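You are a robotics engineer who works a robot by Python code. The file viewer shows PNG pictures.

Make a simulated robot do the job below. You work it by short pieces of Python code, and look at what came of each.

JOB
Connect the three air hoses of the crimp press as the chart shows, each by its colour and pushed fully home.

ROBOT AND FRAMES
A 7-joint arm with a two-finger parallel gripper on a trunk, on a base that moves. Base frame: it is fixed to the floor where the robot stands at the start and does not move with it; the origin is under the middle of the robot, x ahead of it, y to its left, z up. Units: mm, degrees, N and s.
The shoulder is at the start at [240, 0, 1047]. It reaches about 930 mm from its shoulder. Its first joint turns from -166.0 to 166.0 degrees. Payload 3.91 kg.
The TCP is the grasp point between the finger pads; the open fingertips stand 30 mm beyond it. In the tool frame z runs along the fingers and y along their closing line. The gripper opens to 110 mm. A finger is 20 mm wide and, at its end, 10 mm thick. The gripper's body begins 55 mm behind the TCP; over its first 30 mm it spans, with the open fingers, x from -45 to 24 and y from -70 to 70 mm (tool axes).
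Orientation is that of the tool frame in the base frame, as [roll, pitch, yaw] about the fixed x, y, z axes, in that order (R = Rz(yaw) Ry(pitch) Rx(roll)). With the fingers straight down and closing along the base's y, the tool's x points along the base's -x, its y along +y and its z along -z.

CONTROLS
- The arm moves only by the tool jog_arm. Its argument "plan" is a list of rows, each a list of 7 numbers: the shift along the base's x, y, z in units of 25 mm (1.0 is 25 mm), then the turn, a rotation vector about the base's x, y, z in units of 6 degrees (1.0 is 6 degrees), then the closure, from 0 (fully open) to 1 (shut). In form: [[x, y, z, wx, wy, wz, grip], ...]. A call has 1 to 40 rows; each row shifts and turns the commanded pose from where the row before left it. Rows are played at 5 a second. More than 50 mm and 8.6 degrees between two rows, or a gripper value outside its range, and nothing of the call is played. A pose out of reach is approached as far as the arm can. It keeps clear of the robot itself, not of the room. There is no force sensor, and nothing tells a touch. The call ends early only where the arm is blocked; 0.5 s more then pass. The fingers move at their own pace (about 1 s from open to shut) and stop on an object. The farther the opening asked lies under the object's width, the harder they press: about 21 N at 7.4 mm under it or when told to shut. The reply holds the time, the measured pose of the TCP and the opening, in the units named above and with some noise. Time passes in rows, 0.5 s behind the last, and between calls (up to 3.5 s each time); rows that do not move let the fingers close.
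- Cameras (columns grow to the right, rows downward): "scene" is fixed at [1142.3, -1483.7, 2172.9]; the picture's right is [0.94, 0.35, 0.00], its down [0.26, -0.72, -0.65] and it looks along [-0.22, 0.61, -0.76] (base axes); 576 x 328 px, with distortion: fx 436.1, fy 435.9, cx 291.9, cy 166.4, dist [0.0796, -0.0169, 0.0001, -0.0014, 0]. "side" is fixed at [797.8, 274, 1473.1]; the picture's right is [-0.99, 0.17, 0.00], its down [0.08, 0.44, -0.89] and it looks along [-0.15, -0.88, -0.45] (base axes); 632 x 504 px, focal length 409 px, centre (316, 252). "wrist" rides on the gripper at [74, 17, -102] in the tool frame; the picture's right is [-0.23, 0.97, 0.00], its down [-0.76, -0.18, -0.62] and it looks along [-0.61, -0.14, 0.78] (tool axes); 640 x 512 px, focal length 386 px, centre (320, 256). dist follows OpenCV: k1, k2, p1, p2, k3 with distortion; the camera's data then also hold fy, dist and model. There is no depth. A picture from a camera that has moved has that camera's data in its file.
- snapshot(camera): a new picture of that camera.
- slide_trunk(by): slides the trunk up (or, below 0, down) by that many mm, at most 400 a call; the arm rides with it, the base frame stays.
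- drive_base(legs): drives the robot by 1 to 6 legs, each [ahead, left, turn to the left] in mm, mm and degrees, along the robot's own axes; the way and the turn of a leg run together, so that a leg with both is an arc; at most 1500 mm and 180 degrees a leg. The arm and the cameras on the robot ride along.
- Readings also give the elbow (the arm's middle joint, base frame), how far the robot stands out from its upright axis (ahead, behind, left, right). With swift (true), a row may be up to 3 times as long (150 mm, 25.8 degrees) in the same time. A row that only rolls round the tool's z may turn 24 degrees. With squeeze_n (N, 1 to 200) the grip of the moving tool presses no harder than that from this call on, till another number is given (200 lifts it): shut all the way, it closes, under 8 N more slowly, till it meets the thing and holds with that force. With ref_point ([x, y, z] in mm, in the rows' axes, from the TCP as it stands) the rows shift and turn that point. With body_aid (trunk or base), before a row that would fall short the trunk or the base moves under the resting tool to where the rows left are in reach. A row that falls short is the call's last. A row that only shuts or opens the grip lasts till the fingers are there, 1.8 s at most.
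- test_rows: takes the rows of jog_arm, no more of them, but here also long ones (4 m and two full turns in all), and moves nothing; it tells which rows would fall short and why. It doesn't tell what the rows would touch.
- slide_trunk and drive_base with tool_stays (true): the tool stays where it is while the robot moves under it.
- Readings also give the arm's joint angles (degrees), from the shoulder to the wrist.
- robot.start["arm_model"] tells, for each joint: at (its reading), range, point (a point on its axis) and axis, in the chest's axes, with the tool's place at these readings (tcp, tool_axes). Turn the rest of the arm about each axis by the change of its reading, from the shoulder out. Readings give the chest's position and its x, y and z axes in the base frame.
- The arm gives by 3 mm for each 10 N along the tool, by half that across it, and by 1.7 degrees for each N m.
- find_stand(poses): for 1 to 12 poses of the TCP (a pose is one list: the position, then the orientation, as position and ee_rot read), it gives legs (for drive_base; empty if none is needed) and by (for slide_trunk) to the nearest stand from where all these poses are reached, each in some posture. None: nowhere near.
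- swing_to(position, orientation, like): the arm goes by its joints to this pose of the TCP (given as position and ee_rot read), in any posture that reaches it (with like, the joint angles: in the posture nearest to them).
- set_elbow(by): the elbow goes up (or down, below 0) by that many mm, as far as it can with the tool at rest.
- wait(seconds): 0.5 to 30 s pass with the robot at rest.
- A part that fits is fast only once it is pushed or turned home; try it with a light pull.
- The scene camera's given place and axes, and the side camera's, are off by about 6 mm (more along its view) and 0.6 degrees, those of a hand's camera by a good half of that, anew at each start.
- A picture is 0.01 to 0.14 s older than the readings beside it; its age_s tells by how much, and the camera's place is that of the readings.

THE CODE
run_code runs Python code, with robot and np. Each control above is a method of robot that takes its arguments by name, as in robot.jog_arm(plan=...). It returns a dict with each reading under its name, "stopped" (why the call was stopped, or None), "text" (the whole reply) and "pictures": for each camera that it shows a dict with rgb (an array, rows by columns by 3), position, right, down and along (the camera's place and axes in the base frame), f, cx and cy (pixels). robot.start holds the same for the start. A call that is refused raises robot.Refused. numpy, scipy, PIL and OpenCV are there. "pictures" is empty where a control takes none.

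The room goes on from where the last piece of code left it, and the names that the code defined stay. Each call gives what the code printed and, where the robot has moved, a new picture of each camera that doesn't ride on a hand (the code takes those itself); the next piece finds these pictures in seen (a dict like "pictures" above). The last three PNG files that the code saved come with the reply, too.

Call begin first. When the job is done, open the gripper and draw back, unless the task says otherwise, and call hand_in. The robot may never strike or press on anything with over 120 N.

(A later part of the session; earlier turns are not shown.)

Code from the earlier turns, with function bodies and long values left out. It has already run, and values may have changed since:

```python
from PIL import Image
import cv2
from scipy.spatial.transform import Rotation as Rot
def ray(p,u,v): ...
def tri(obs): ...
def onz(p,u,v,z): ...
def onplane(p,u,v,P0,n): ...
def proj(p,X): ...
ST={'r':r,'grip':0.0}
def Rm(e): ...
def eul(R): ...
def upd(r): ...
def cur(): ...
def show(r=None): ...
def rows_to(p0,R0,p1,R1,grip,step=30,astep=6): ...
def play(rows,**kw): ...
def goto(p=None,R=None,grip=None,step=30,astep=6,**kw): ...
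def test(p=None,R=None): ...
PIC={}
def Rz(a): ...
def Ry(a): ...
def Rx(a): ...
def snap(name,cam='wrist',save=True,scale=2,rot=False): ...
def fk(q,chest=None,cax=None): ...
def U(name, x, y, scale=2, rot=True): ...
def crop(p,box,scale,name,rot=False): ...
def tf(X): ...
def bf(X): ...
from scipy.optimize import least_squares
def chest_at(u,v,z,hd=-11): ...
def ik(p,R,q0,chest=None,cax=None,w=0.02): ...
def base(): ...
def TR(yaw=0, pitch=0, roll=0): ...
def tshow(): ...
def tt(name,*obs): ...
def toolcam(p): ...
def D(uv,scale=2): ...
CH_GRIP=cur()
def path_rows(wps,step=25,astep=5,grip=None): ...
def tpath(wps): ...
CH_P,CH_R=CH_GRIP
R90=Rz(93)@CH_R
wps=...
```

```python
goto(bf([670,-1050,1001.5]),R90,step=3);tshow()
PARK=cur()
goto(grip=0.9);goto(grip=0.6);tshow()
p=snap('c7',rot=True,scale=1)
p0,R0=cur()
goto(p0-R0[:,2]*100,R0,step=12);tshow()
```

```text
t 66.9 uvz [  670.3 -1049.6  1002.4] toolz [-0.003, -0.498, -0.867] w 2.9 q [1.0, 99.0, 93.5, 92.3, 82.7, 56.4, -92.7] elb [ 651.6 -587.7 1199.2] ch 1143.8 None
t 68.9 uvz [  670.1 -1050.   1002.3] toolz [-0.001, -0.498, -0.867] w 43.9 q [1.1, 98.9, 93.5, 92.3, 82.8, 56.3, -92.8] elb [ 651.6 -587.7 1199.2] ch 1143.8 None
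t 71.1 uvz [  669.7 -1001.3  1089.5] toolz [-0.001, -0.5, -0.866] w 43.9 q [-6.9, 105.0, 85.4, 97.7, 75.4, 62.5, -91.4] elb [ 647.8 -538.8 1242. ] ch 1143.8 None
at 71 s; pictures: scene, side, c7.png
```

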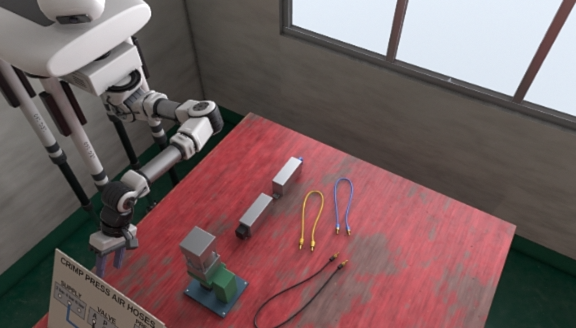

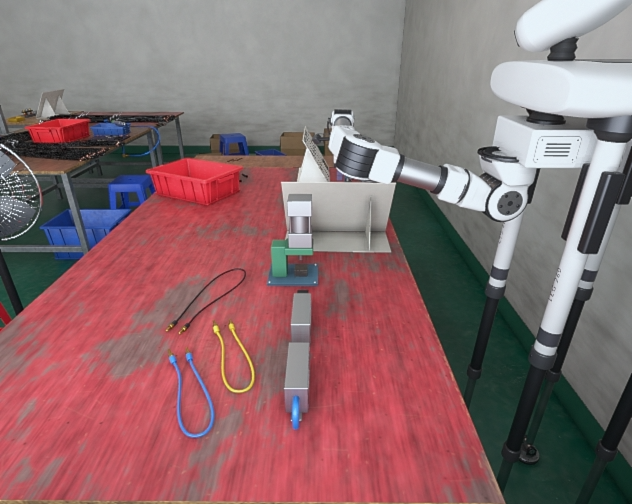

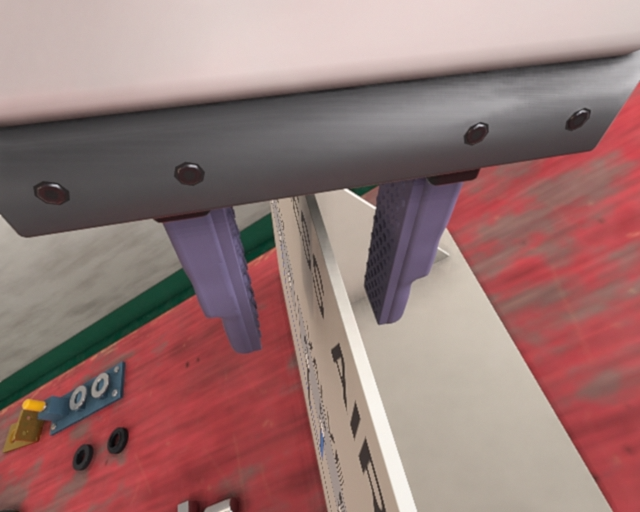

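```python
wps=[(bf([620,-880,1140]),TR(140,0)),(bf([600,-800,1130]),TR(60,0)),(bf([620,-790,1060]),TR(0,20))]
if tpath(wps):
    play(path_rows(wps));tshow()
    p=snap('d1',rot=True)
wps=[(bf([650,-760,930]),TR(0,20))]
if tpath(wps):
    play(path_rows(wps));tshow()
    p=snap('d2',rot=True)
wps=[(bf([660,-500,850]),TR(0,20))]
if tpath(wps):
    play(path_rows(wps));tshow()
    p=snap('d3',rot=True)
```

```text
26 every row is in reach
t 79.4 uvz [ 620.2 -789.2 1059.5] toolz [0.344, 0.002, -0.939] w 43.9 q [-23.8, 104.1, 77.6, 130.3, 90.5, 96.1, 73.1] elb [ 629.5 -437.4 1240.2] ch 1143.6 None
4 every row is in reach
t 81.1 uvz [ 650.  -760.3  929. ] toolz [0.345, 0.003, -0.938] w 43.9 q [-28.0, 95.5, 96.5, 132.4, 109.9, 86.9, 74.0] elb [ 632.6 -404.9 1176.8] ch 1143.4 None
7 every row is in reach
t 83.6 uvz [ 659.  -500.1  850.8] toolz [0.337, -0.002, -0.941] w 43.9 q [-74.6, 98.6, 112.9, 140.3, 122.8, 62.0, 105.3] elb [ 423.6 -206.7 1181.4] ch 1140.2 None
at 84 s; pictures: scene, side, d1.png, d2.png, d3.png
```

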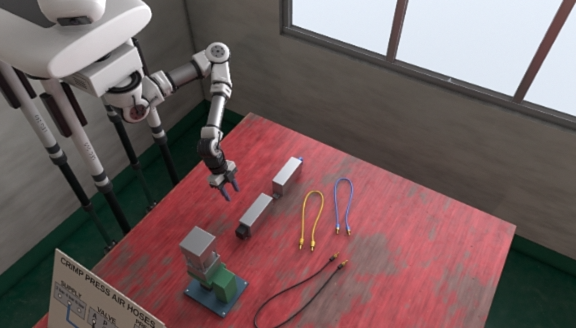

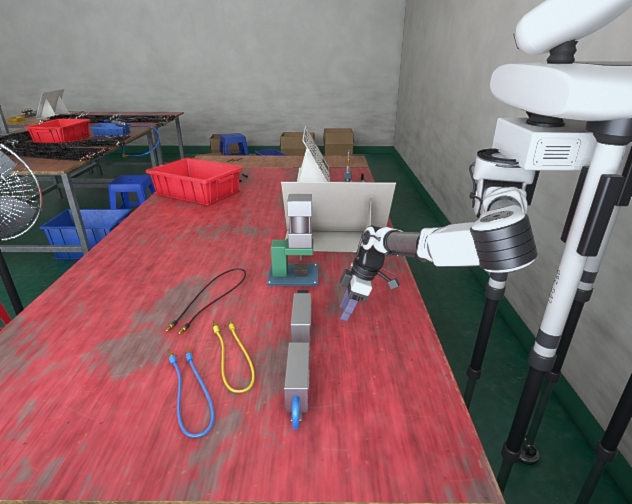

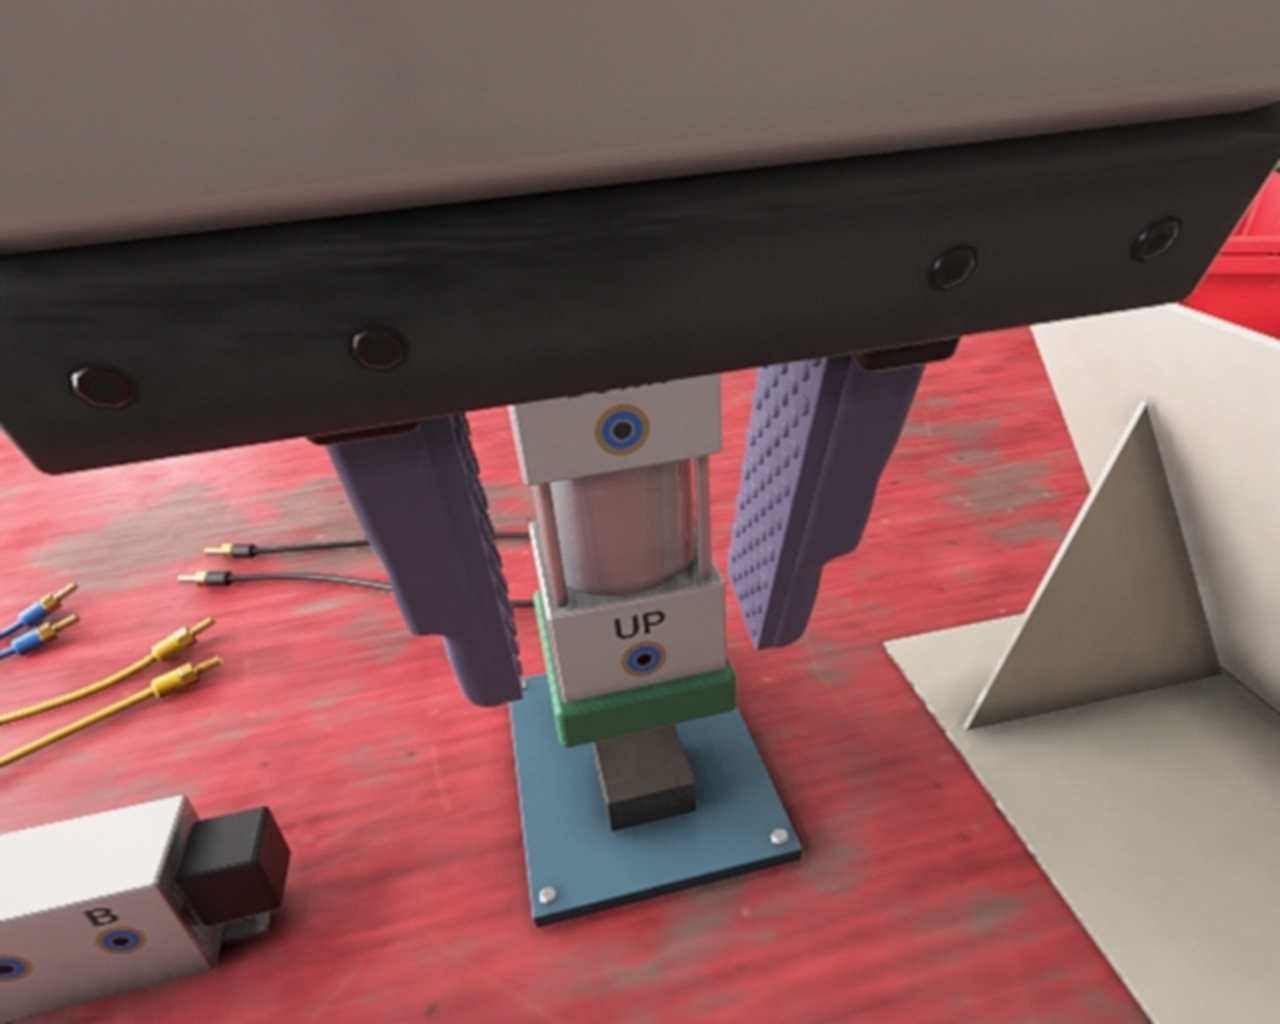

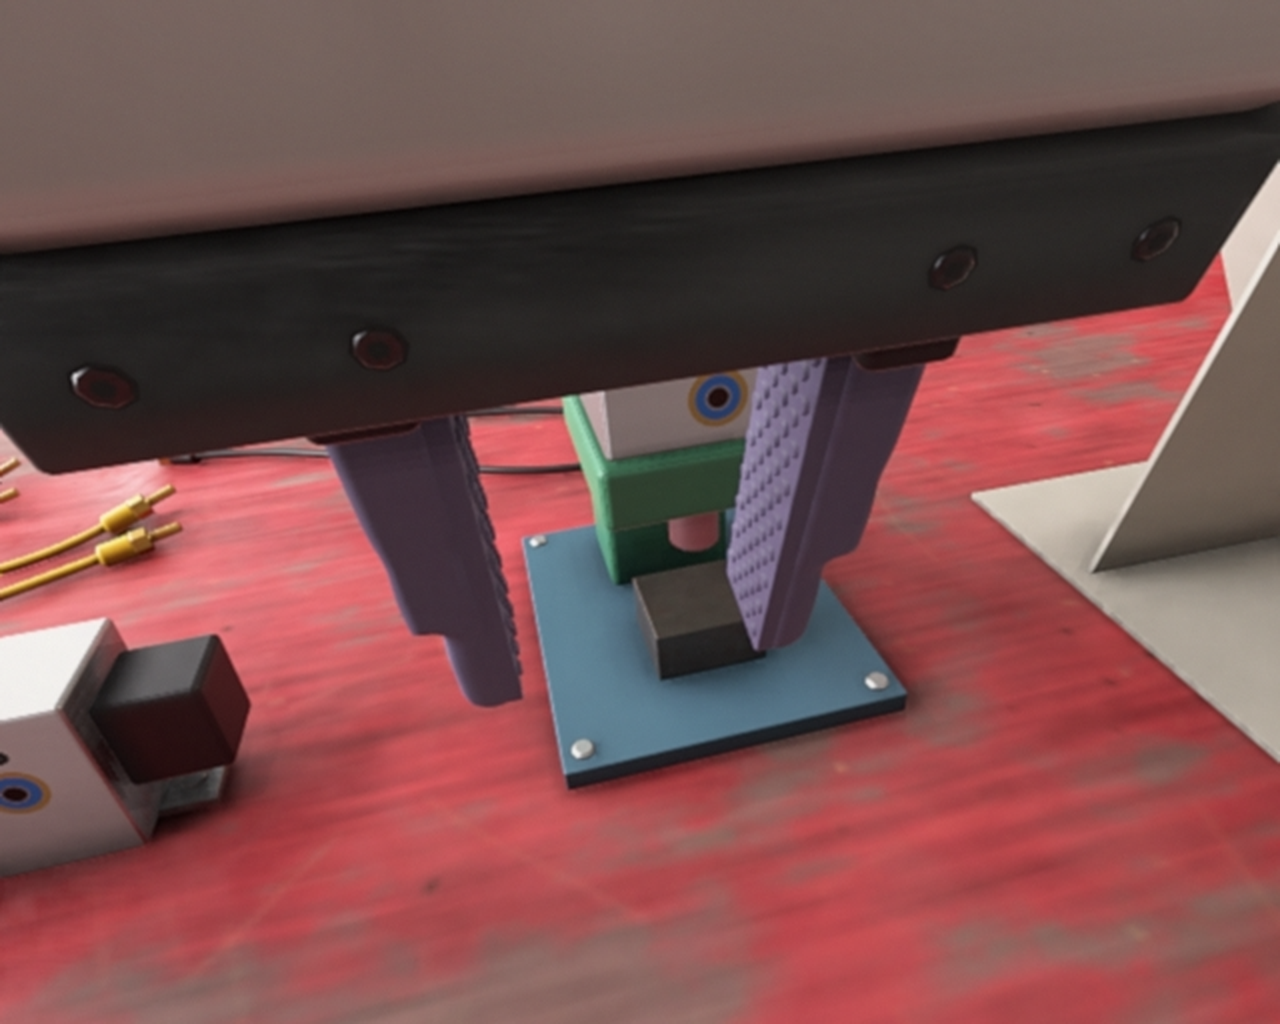

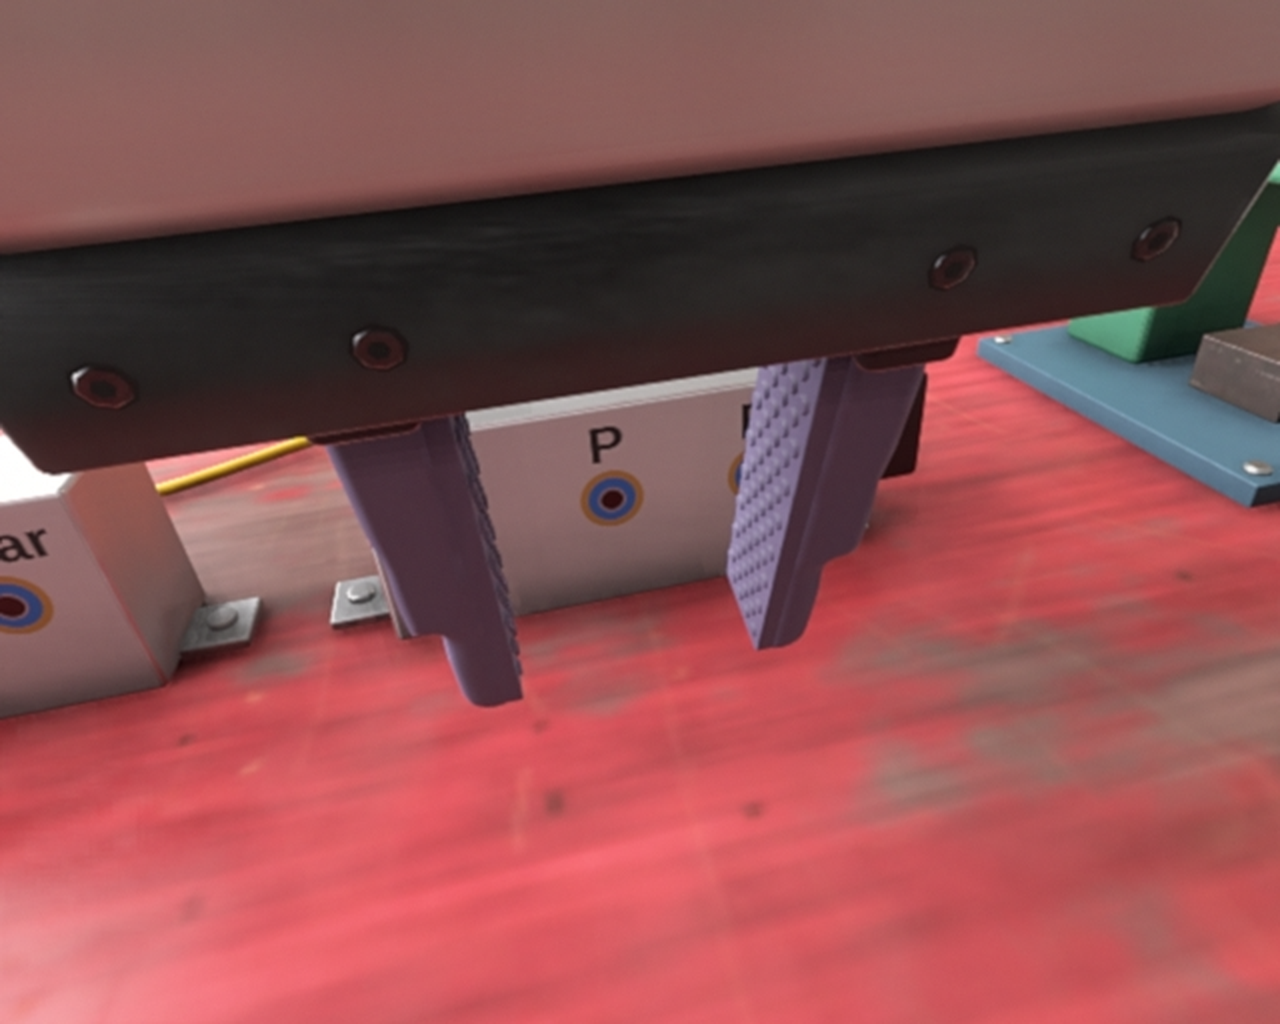

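```python
goto(grip=0.0)
views=[('e1',[690,-508,850],TR(0,15)),('e2',[700,-440,880],TR(-30,0)),('e3',[680,-330,850],TR(-25,15)),('e4',[700,-280,840],TR(0,20)),('e5',[680,-250,880],TR(-35,5)),('e6',[690,-400,880],TR(35,10)),('e7',[690,-560,860],TR(35,10))]
for n,pp,R in views:
    wps=[(bf(pp),R)]
    if tpath(wps):
        play(path_rows(wps));upd(robot.wait(seconds=0.5));tshow()
        p=snap(n,save=False)
ims=[np.rot90(PIC[n]['rgb'],2) for n,_,_ in views if n in PIC]
while len(ims)<8: ims.append(np.zeros_like(ims[0]))
Image.fromarray(np.vstack([np.hstack([i[150:] for i in ims[k:k+2]]) for k in range(0,8,2)])).save('m.png')
```

```text
1 every row is in reach
t 86.2 uvz [ 691.3 -508.9  848.8] toolz [0.262, -0.007, -0.965] w 110.2 q [-68.7, 98.9, 111.1, 132.7, 113.0, 62.1, 109.9] elb [ 459.2 -225.  1184.5] ch 1140.2 None
5 every row is in reach
t 88.5 uvz [ 699.2 -438.   881.8] toolz [-0.003, 0.002, -1.0] w 110.2 q [-70.9, 105.6, 108.3, 120.4, 85.0, 66.9, 164.3] elb [ 441.2 -225.8 1227.3] ch 1140.2 None
3 would fall short: row 3 (row 3: joint 7 at its end (1 is at the shoulder); short by 29.0 mm and 4.0 degrees; another posture of the arm reaches the last pose; with body_aid the robot looks for a place from which the rows are in reach)
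5 every row is in reach
t 91.0 uvz [ 701.1 -280.9  839.3] toolz [0.344, 0.0, -0.939] w 110.2 q [-92.3, 99.1, 113.1, 116.4, 102.2, 47.2, 151.4] elb [ 317.8 -185.7 1183.6] ch 1140.2 None
5 would fall short: row 3, 4, 5 (row 3: joint 7 at its end (1 is at the shoulder); short by 10.0 mm and 8.0 degrees; another posture of the arm reaches the last pose; with body_aid the robot looks for a place from which the rows are in reach)
5 every row is in reach
t 93.4 uvz [ 688.9 -399.7  881.6] toolz [0.143, 0.096, -0.985] w 110.2 q [-79.1, 101.7, 106.7, 126.2, 100.6, 68.2, 96.2] elb [ 398.9 -204.8 1210.6] ch 1144.9 None
4 every row is in reach
t 95.8 uvz [ 689.6 -557.9  860.3] toolz [0.139, 0.098, -0.985] w 110.2 q [-56.3, 95.2, 108.5, 128.4, 107.3, 75.4, 69.8] elb [ 523.9 -262.7 1174.3] ch 1154.3 None
at 96 s; pictures: scene, side, m.png
```

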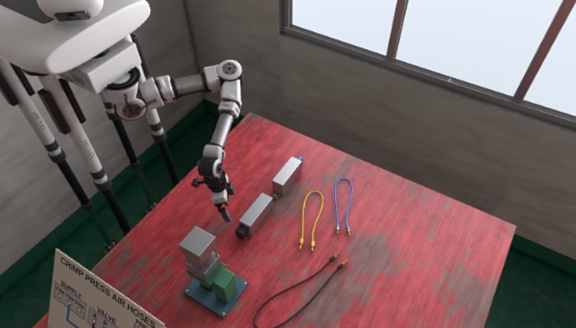

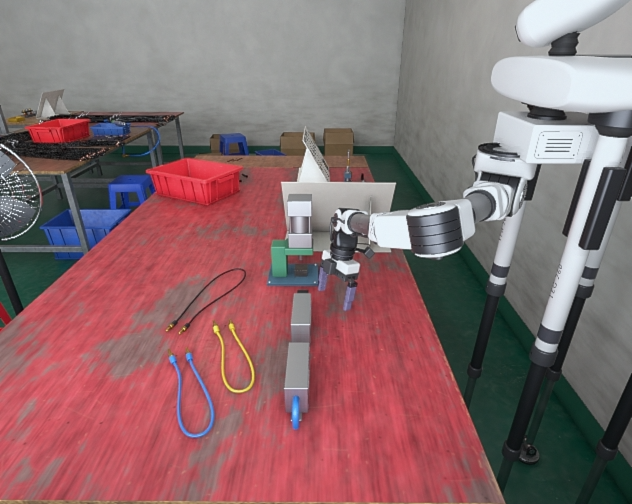

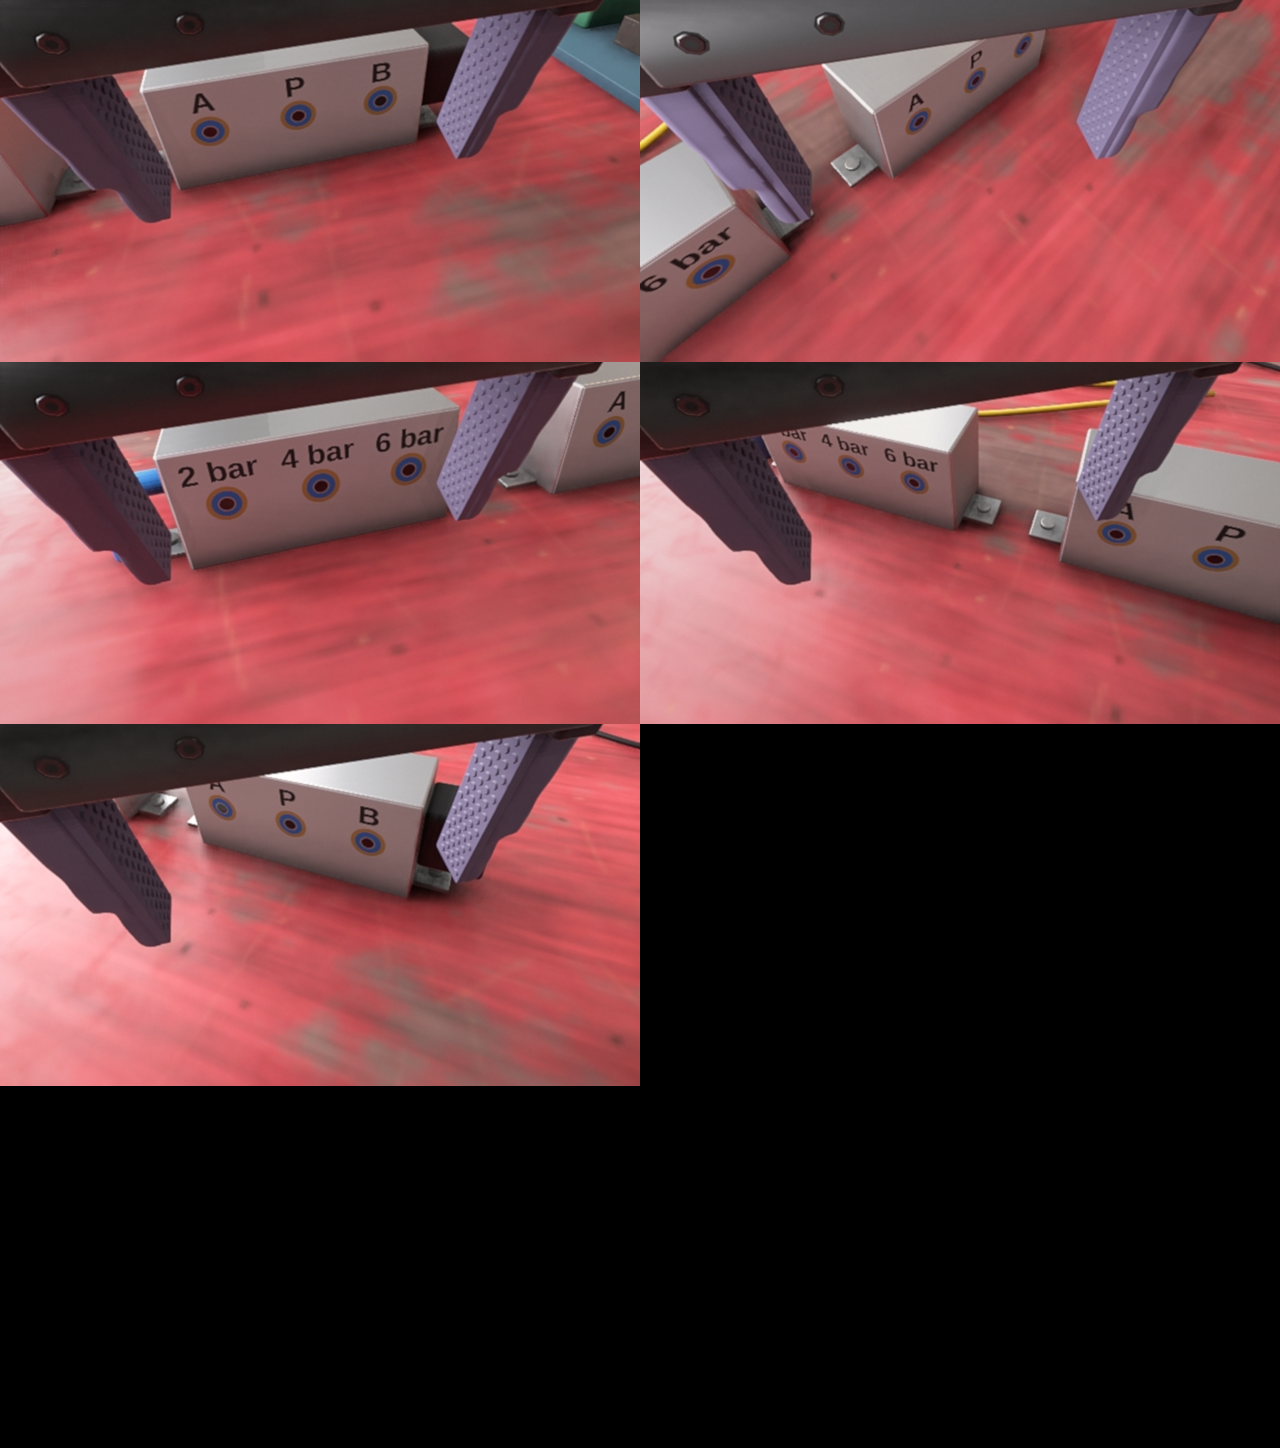

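```python
from scipy import ndimage as ndi
def findport(p,uv0,rad=22):
    im=p['rgb'];u0,v0=int(round(uv0[0])),int(round(uv0[1]))
    if u0<10 or v0<10 or u0>630 or v0>502: return None
    x0,y0=max(u0-rad,0),max(v0-rad,0)
    sub=im[y0:v0+rad,x0:u0+rad].astype(np.float32);K=6
    sub=cv2.resize(sub,None,fx=K,fy=K,interpolation=cv2.INTER_CUBIC)
    b=(sub[...,2]-sub[...,0])/(sub.sum(2)+30)
    if b.max()<0.08: return None
    m=b>min(0.03,b.max()*0.3)
    lab,n=ndi.label(m);best=None
    for i in range(1,n+1):
        mm=lab==i
        if mm.sum()<K*K*12: continue
        pts=np.argwhere(mm)[:,::-1].astype(np.int32);h=cv2.convexHull(pts);M=cv2.moments(h)
        c=np.array([M['m10'],M['m01']])/M['m00'];cc=(c+0.5)/K+[x0,y0];d=np.linalg.norm(cc-uv0)
        if mm[int(c[1]),int(c[0])]: continue
        if mm[0].any() or mm[-1].any() or mm[:,0].any() or mm[:,-1].any(): continue
        if best is None or d<best[0]: best=(d,cc,cv2.fitEllipse(h)[1] if len(h)>5 else (0,0))
    if best is None or best[0]>10: return None
    return best[1],np.array(best[2])/K
P0={'2':[762,-243,805],'4':[762,-289,805],'6':[762,-335,805],'A':[762,-463,805],'P':[762,-509,805],'B':[762,-555,805],'UP':[763,-808,901],'DOWN':[763,-808,1008]}
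print(tt('P',('d3',611,498),('e1',596,532)))
OBS=[]
for k in ['b1','b2','b4','d1','d2','d3','e1','e2','e4','e6','e7']:
    for n,X in P0.items():
        p=PIC[k]
        if (bf(X)-p['position'])@p['along']<30: continue
        uv=proj(p,bf(X));f=findport(p,uv)
        if f is not None: print(k,n,f[0],f[0]-uv,f[1]);OBS.append((k,n,f[0]))
```

```text
P [ 759.  -509.2  799.7] [0.8 0.8]
[ 759.  -509.2  799.7]
b1 DOWN [447.8 161.6] [-0.3  2.6] [11. 18.]
b4 UP [591.5  96.4] [-1.5  4.2] [10.3 21. ]
d1 B [579.5  41.9] [-6.5 -1.4] [ 9.3 17.9]
d1 UP [318.  182.4] [-1.6  0.4] [12.4 16.9]
d1 DOWN [328.8 297. ] [-2.3  3.2] [18.5 20.6]
d2 UP [280.9 313.4] [-1.3  0. ] [20.4 23.5]
e1 B [259.6 261.5] [-2.3 -9.7] [19.1 25.7]
e2 A [361.5 240.8] [ 0.3 -7.8] [11.4 23.8]
e2 P [304.8 281.9] [-0.3 -6.3] [ 9.7 21.9]
e2 B [257.  316.7] [-0.4 -5.1] [ 8.1 20.6]
at 96 s; pictures: none, as the robot has not moved
```

```python
P0={'2':[759,-243,800],'4':[759,-289,800],'6':[759,-335,800],'A':[759,-463,800],'P':[759,-509,800],'B':[759,-555,800],'UP':[762,-808,901],'DOWN':[762,-808,1007]}
OBS=[];tiles=[]
for k in ['b1','b2','b4','d1','d2','d3','e1','e2','e4','e6','e7']:
    for n,X in P0.items():
        p=PIC[k]
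        if (bf(X)-p['position'])@p['along']<30: continue
        uv=proj(p,bf(X));f=findport(p,uv)
        if f is not None: print(k,n,f[0],f[0]-uv,f[1]);OBS.append((k,n,f[0]))
        elif 10<uv[0]<630 and 10<uv[1]<400: print('  miss',k,n,uv)
crop(PIC['e1'],(300,200,380,280),10,'z')
```

```text
miss b1 UP [421.1  99. ]
b1 DOWN [447.8 161.6] [-0.   4.3] [11. 18.]
  miss b2 A [414.5  36.8]
  miss b2 P [370.4  48.3]
  miss b2 B [327.7  59.4]
  miss b2 UP [ 73.6 153.6]
b4 UP [591.5  96.4] [-0.7  4.8] [10.3 21. ]
d1 B [579.5  41.9] [-5.3  4.9] [ 9.3 17.9]
d1 UP [318.  182.4] [-1.3  1.2] [12.4 16.9]
d1 DOWN [328.8 297. ] [-1.9  5.1] [18.5 20.6]
d2 UP [280.9 313.4] [-0.9  0.6] [20.4 23.5]
  miss d3 A [411.7 250.1]
d3 P [333.9 262.7] [-2.3 -0.7] [19.7 23.1]
  miss d3 B [264.9 275.9]
e1 A [429.8 230.5] [ 2.9 -0.3] [21.3 28. ]
e1 P [341.7 246.5] [0.8 0.2] [20.7 26.4]
e1 B [259.6 261.5] [-0.8  0.6] [19.1 25.7]
  miss e2 6 [576.7  82.4]
e2 A [361.5 240.8] [4.2 0.3] [11.4 23.8]
e2 P [304.8 281.9] [2.7 1.6] [ 9.7 21.9]
e2 B [257.  316.7] [2.  2.5] [ 8.1 20.6]
e4 2 [413.1 220.6] [ 2.7 -4.9] [23.9 29.7]
e4 4 [318.9 238.3] [-0.1 -4.1] [22.9 28.2]
e4 6 [231.4 254.7] [-1.9 -3.6] [21.  27.7]
  miss e4 A [ 21.3 297.5]
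e6 2 [485.6 272.3] [ 1.4 -3.3] [ 9.6 20.5]
e6 4 [428.8 257.7] [-0.8 -3.8] [11.5 21.3]
e6 6 [365.5 241.6] [-3.5 -4.2] [13.3 22.2]
e6 A [163.3 190.3] [ 5.  -1.1] [17.7 28.6]
e6 P [ 64.7 165.3] [ 2.3 -1.4] [18.6 34.4]
  miss e7 4 [608.9 326.2]
  miss e7 6 [565.  315.5]
e7 A [417.6 278.3] [ 1.5 -0.8] [13.5 23.1]
e7 P [349.3 261.9] [-0.9 -1. ] [16.  24.3]
e7 B [272.  243.5] [-3.8 -1.2] [18.2 26.2]
at 96 s; pictures: z.png
```

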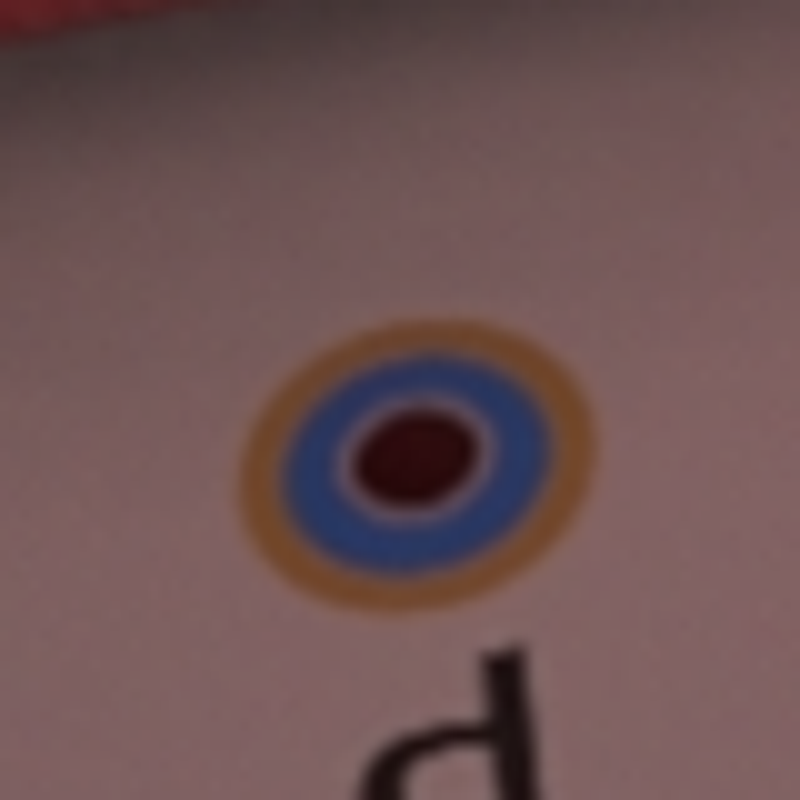

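```python
allk=[k for k in PIC if k[0] in 'abcde' and 'sd' not in k]
cs=[toolcam(PIC[k]) for k in allk]
CAMP=np.mean([c['position'] for c in cs],0)
CAMR=Rot.from_matrix([np.c_[c['right'],c['down'],c['along']] for c in cs]).mean().as_matrix()
print(np.round(CAMP,2).tolist(),np.round(CAMR,4).tolist(),np.std([c['position'] for c in cs],0))
F=386.1
def toolpose(p):
    Rc=np.c_[p['right'],p['down'],p['along']];R1=Rc@CAMR.T;R1=Rot.from_matrix(R1).as_matrix();t1=p['position']-R1@CAMP
    R=Rot.from_matrix([R1,p['R']]).mean().as_matrix()
    return (t1+p['tcp'])/2,R
names=list(P0);keys=sorted(set(o[0] for o in OBS));TP={k:toolpose(PIC[k]) for k in keys}
FING=[((342,640),-1,1,110.2),((341,735),1,1,110.2),((875,544),-1,-1,110.2),((917,616),1,-1,110.2),((492,705),1,1,54.8),((786,643),1,-1,54.8),((754,571),-1,-1,54.8),((522,698),1,1,43.9),((759,649),1,-1,43.9),((728,577),-1,-1,43.9)]
def pj(Xt,cp,cR):
    x=cR.T@(Xt-cp);return np.array([320+F*x[0]/x[2],256+F*x[1]/x[2]])
def unpack(x):
    cp=CAMP+x[:3];cR=Rot.from_rotvec(x[3:6],degrees=True).as_matrix()@CAMR
    return cp,cR,{n:np.array(P0[n])+x[8+3*i:11+3*i] for i,n in enumerate(names)},{k:x[32+6*i:38+6*i] for i,k in enumerate(keys)}
def res(x):
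    cp,cR,PP,dd=unpack(x);o=[]
    for k,n,uv in OBS:
        t,R=TP[k];R=Rot.from_rotvec(dd[k][3:],degrees=True).as_matrix()@R;t=t+dd[k][:3]
        o+=list((pj(R.T@(bf(PP[n])-t),cp,cR)-uv)/0.3)
    for a,sx,sy,w in FING:
        o+=list((pj(np.array([sx*(9.5+x[6]),sy*(w/2+x[7]),30]),cp,cR)-np.array([640-a[0]/2,512-a[1]/2]))/1.5)
    for k in keys: o+=list(dd[k][:3]/0.6)+list(dd[k][3:]/0.12)
    o+=list(x[:3]/2.5)+list(x[3:6]/0.3)+[x[6],x[7]]
    return np.array(o)
o=least_squares(res,np.zeros(32+6*len(keys)))
cp,cR,PORT,dd=unpack(o.x);print(np.round(o.x[:8],2).tolist(),np.sqrt(np.mean(o.fun**2)))
sig=np.sqrt(np.diag(np.linalg.inv(o.jac.T@o.jac)));print(np.round(sig[:8],2).tolist())
for i,n in enumerate(names): print(n,PORT[n],sig[8+3*i:11+3*i])
for k in keys: print(k,np.round(dd[k],2).tolist())
print(o.fun[:2*len(OBS)+20])
```

```text
[73.41, 17.42, -101.98] [[-0.2275, -0.7615, -0.607], [0.9738, -0.1776, -0.1422], [0.0005, -0.6234, 0.7819]] [0.9 0.6 0.8]
[1.43, -1.58, -1.41, 0.1, -0.03, -0.28, -0.24, 0.74] 0.4038234523202844
[0.68, 0.5, 0.78, 0.13, 0.17, 0.13, 0.22, 0.29]
2 [ 756.8 -243.1  798.7] [1.2 0.7 1.1]
4 [ 757.4 -290.9  798.7] [1.  0.6 1. ]
6 [ 758.1 -338.7  798.5] [0.9 0.5 1. ]
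A [ 759.2 -462.6  799.2] [0.7 0.4 0.8]
P [ 759.7 -510.6  799.2] [0.7 0.5 0.8]
B [ 760.5 -558.4  799.1] [0.7 0.5 0.8]
UP [ 762.5 -810.2  901.2] [1.6 0.6 1.3]
DOWN [ 762.8 -810.6 1010.6] [1.6 0.5 1.2]
b1 [0.04, 0.06, 0.04, 0.01, -0.01, 0.0]
b4 [0.06, -0.03, 0.04, -0.0, -0.02, -0.01]
d1 [0.03, 0.26, -0.15, 0.01, 0.02, 0.04]
d2 [-0.24, -0.38, -0.08, -0.0, 0.01, -0.04]
d3 [0.3, 0.5, 0.21, 0.01, -0.02, 0.04]
e1 [-0.35, 0.11, 0.15, -0.02, 0.01, 0.02]
e2 [-0.41, -0.24, -0.16, 0.01, 0.03, -0.02]
e4 [0.03, 0.03, 0.09, 0.01, -0.01, -0.01]
e6 [0.05, 0.16, -0.29, 0.01, 0.01, 0.02]
e7 [0.49, -0.46, 0.15, -0.01, -0.03, -0.05]
[ 0.   0.   0.   0.  -0.1 -0.1  0.3  0.  -0.  -0.  -0.2 -0.   0.3  0.1  0.5 -0.3 -0.3  0.  -0.2  0.3 -0.1  0.  -0.3  0.1  0.2 -0.2  0.1  0.1 -0.  -0.1 -0.
 -0.  -0.  -0.2  0.   0.1  0.   0.1 -0.2  0.   0.3 -0.1 -0.3  0.2 -0.2  0.   0.1  0.   0.4 -2.2  0.5 -0.4 -0.8  0.1  0.5 -0.2 -0.7  0.3  0.7 -0.3 -0.   1.2
 -0.6  0.   0.6 -0.2 -0.3  1.6]
at 96 s; pictures: none, as the robot has not moved
```

```python
CP,CR=cp.copy(),cR.copy()
def cal(p):
    if 'raw' in p: return p
    t,R=toolpose(p);Rc=R@CR
    q=dict(p);q.update(position=t+R@CP,right=Rc[:,0],down=Rc[:,1],along=Rc[:,2],tcp=t,R=R,raw=p);return q
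for k in allk: PIC[k]=cal(PIC[k])
TC=dict(position=CP,right=CR[:,0],down=CR[:,1],along=CR[:,2],f=F,cx=320.,cy=256.)
def snap(name,cam='wrist',save=True,scale=2,rot=None):
    r=robot.snapshot(camera=cam); p=r['pictures'][cam]; p['tcp'],p['R']=cur()
    if cam=='wrist': p=cal(p)
    PIC[name]=p
    if rot is None: rot=cam=='wrist'
    if save:
        im=Image.fromarray(p['rgb']); 
        if rot: im=im.rotate(180)
        im.resize((int(im.width*scale),int(im.height*scale)),Image.LANCZOS).save(name+'.png')
    return p
def go(wps,step=25,astep=5):
    if not tpath(wps): return False
    play(path_rows(wps,step,astep));tshow();return True
go([(bf([690,-540,950]),TR(20,10)),(bf([930,-480,900]),TR(10,10))]);p=snap('f1')
go([(bf([940,-330,920]),TR(10,10))]);p=snap('f2')
```

```text
9 every row is in reach
t 99.2 uvz [ 930.1 -479.6  899.6] toolz [0.175, 0.036, -0.984] w 110.2 q [-44.1, 93.9, 101.5, 78.9, 91.5, 72.5, 134.3] elb [ 579.5 -318.9 1162.4] ch 1143.9 None
4 every row is in reach
t 101.0 uvz [ 940.1 -331.8  917.8] toolz [0.173, 0.022, -0.985] w 110.2 q [-51.3, 93.3, 99.3, 65.7, 86.8, 73.5, 155.6] elb [ 552.4 -283.2 1158.8] ch 1143.9 None
at 101 s; pictures: scene, side, f1.png, f2.png
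```

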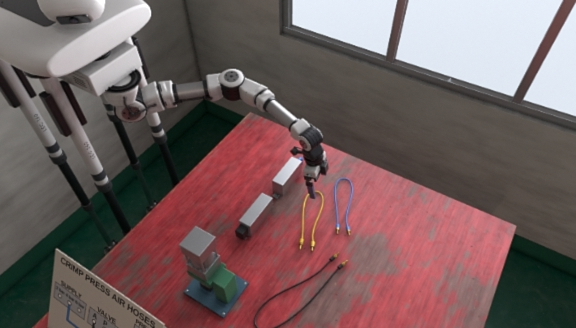

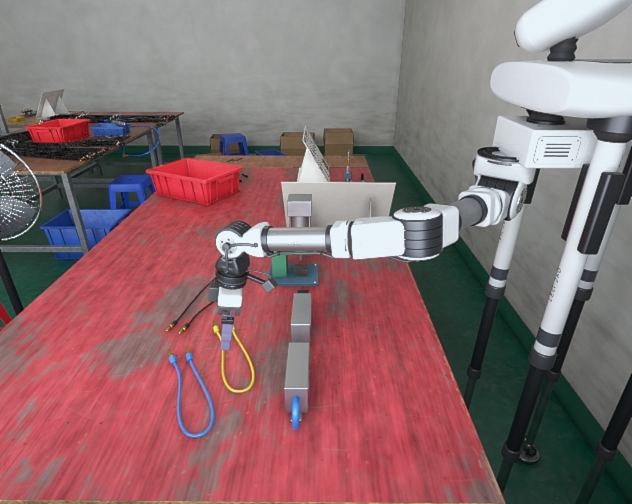

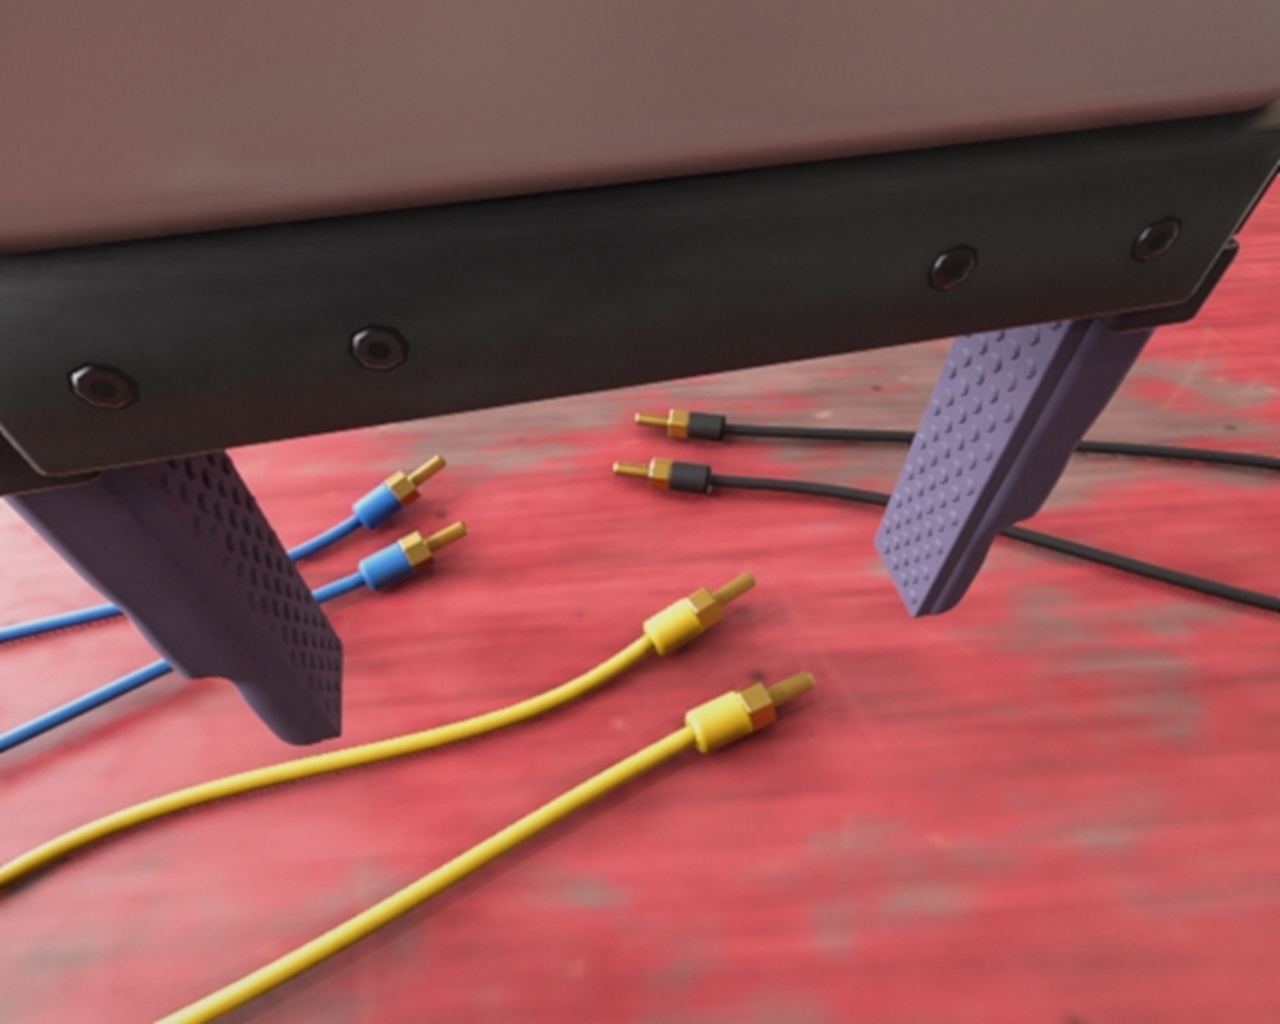

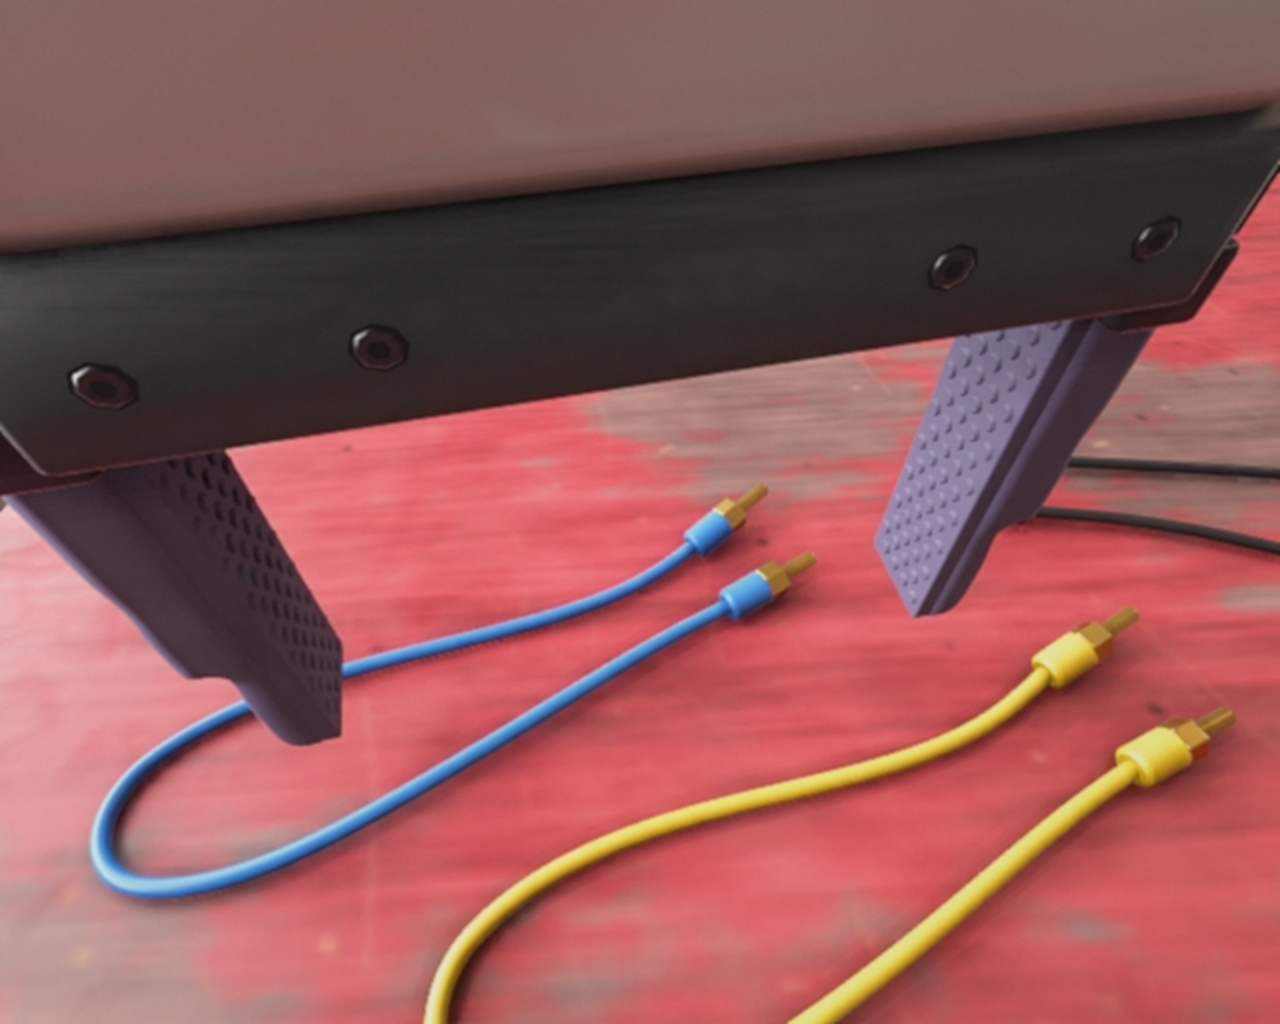

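```python
a=tt('y1 tip',('f1',812,679),('f2',1231,714));b=tt('y1 back',('f1',693,735),('f2',1127,770));print(np.linalg.norm(a-b))
a=tt('y2 tip',('f1',751,579),('f2',1135,613));b=tt('y2 back',('f1',651,640),('f2',1045,672));print(np.linalg.norm(a-b))
a=tt('b1 tip',('f1',464,526),('f2',813,557));b=tt('b1 back',('f1',365,578),('f2',727,605));print(np.linalg.norm(a-b))
a=tt('b2 tip',('f1',442,460),('f2',765,489));b=tt('b2 back',('f1',360,518),('f2',693,546));print(np.linalg.norm(a-b))
tt('spot',('f1',823,412),('f2',1101,443))
crop(PIC['f1'],(310,275,420,385),9,'z1',rot=True)
crop(PIC['f2'],(505,290,625,400),9,'z2',rot=True)
```

```text
y1 tip [ 992.  -536.8  770.6] [0.1 0.1]
y1 back [ 977.5 -495.2  764.1] [0.3 0.3]
44.53353025575281
y2 tip [1032.8 -522.   777.9] [0.1 0.1]
y2 back [1016.2 -483.7  766.9] [0. 0.]
43.23850896605666
b1 tip [1076.6 -409.4  773.5] [0.5 0.5]
b1 back [1057.6 -370.6  766.7] [0.2 0.2]
43.70266879712214
b2 tip [1116.7 -395.4  778.5] [0.4 0.4]
b2 back [1093.9 -360.3  766.8] [0.4 0.4]
43.41406035368853
spot [1160.  -579.   761.3] [0.7 0.7]
at 101 s; pictures: z1.png, z2.png
```

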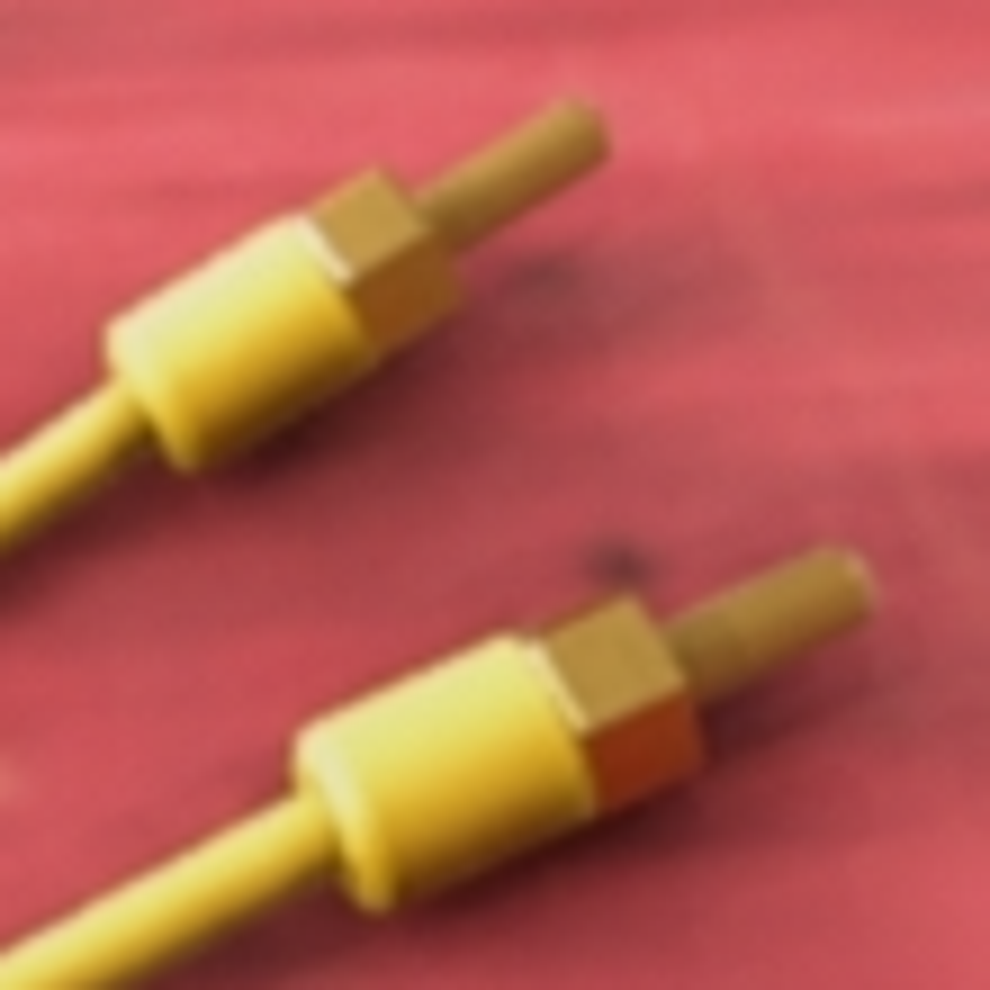

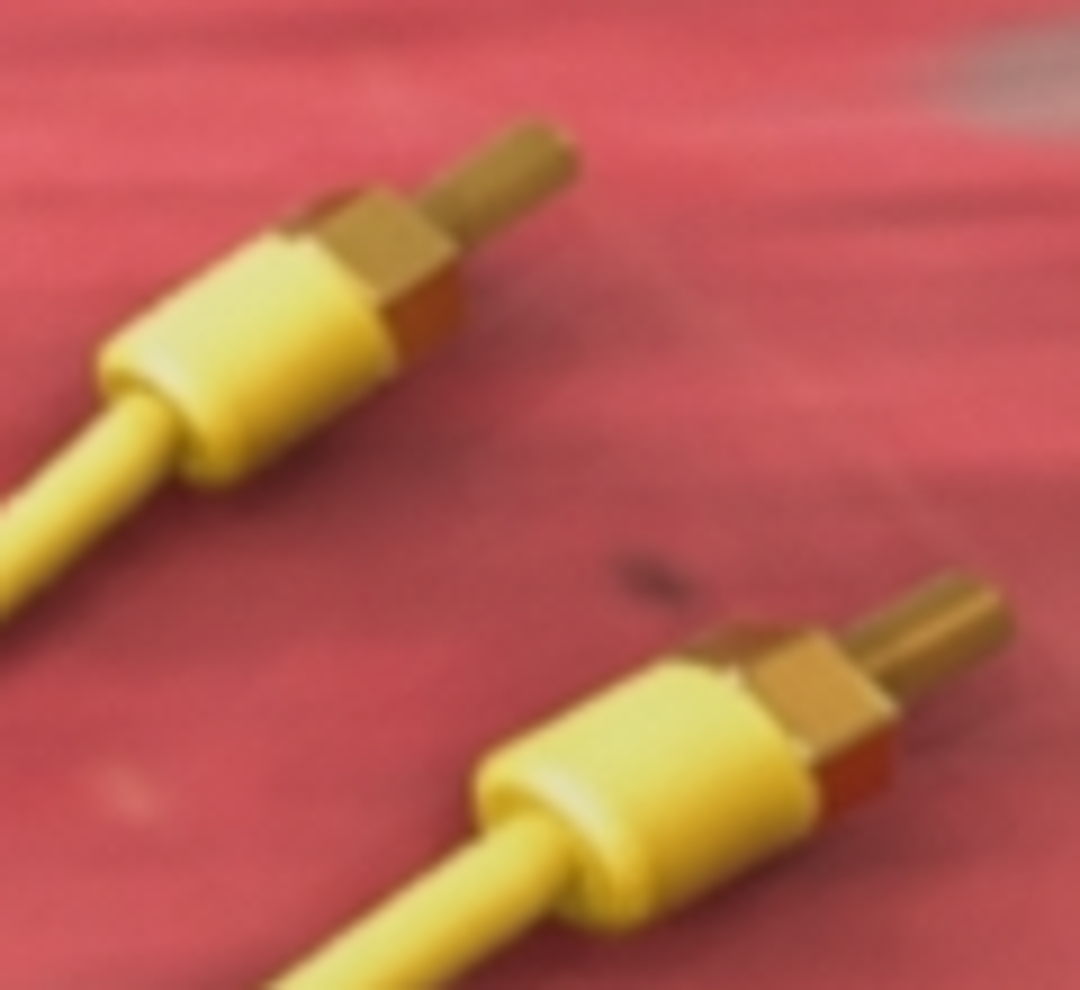

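```python
go([(bf([820,-450,1080]),TR(0,30))])
q=np.array(ST['r']['joint angles']);like=q.copy();like[4]-=180;like[5]*=-1;like[6]-=180;print(like)
p0,R0=cur()
try:
    r=upd(robot.swing_to(position=[float(x) for x in p0],orientation=[float(x) for x in eul(R0)],like=[float(x) for x in like]));tshow()
except robot.Refused as e: print('refused',e)
```

```text
6 every row is in reach
t 103.4 uvz [ 822.1 -450.2 1080.6] toolz [0.5, 0.009, -0.866] w 110.2 q [-72.5, 107.6, 83.7, 115.2, 93.7, 67.2, 131.7] elb [ 435.1 -228.5 1257.3] ch 1145.6 None
[-72.5 107.6  83.7 115.2 -86.3 -67.2 -48.3]
t 108.6 uvz [ 822.8 -450.3 1079.8] toolz [0.498, 0.008, -0.867] w 110.2 q [-71.8, 103.7, 81.5, 115.0, -84.0, -71.1, -47.9] elb [ 441.9 -220.7 1237.7] ch 1147.1 None
at 109 s; pictures: scene, side
```

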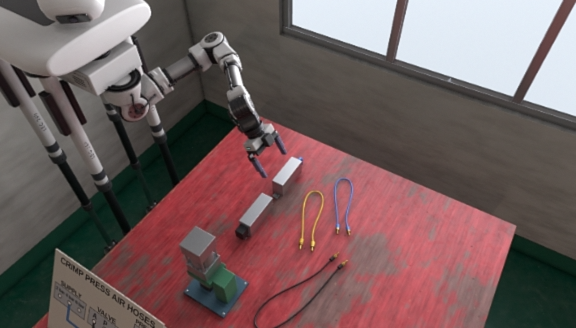

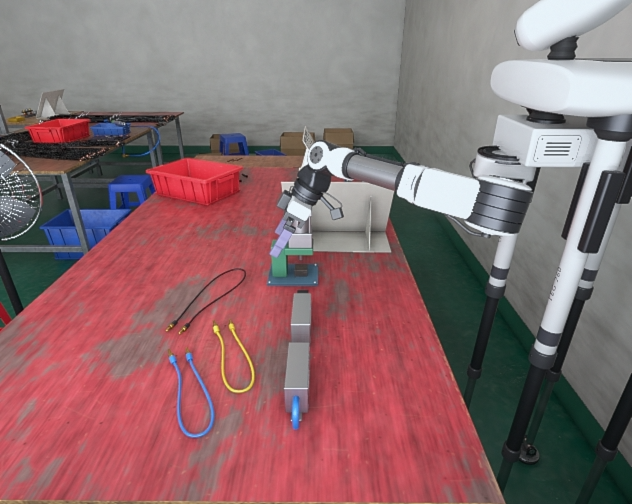

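```python
tt('valve bl',('e1',360,676),('e2',504,654),('e6',842,696),('e7',408,536))
tt('spot',('e1',528,898),('e7',368,748),('d3',553,803))
tt('spot',('e1',752,910),('e7',490,858),('d3',753,809))
def plug_dir(tip,back):
    d=np.array(tip,float)-back;d/=np.linalg.norm(d);return d,np.degrees(np.arctan2(d[1],d[0])),np.degrees(np.arcsin(d[2]))
def gopen(w): return float(np.clip(1-w/110,0,1))
def grasp_pose(tip,back,pitch,zg,s=12,roll=0):
    d,yaw,el=plug_dir(tip,back);G=np.array(back,float)+d*s
    R=TR(yaw,pitch,roll);return bf(G)-R[:,2]*zg,R,G,yaw,el
y1=(np.array([992,-536.8,770.6]),np.array([977.5,-495.2,764.1]))
gp,gR,G,yaw,el=grasp_pose(*y1,25,26);print(G,yaw,el,tf(gp))
ST['grip']=gopen(32)
go([(bf([900,-480,960]),TR(-40,25)),(gp+[0,0,45],gR)]);p=snap('g1')
```

```text
valve bl [ 759.8 -437.2  761. ] [0.6 0.7 0.5 1.3]
spot [ 682.  -478.6  762.3] [0.6 0.3 0.3]
spot [ 668.4 -525.3  761.1] [0.6 0.3 0.4]
[ 981.4 -506.4  765.9] -70.78360659017804 8.393099909607496 [ 977.8 -496.   789.4]
10 every row is in reach
t 112.3 uvz [ 978.7 -495.   835.8] toolz [0.145, -0.401, -0.905] w 31.8 q [-38.5, 77.6, 88.6, 53.1, -101.1, -70.1, 61.0] elb [ 598.  -353.3 1067.4] ch 1143.2 None
at 112 s; pictures: scene, side, g1.png
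```

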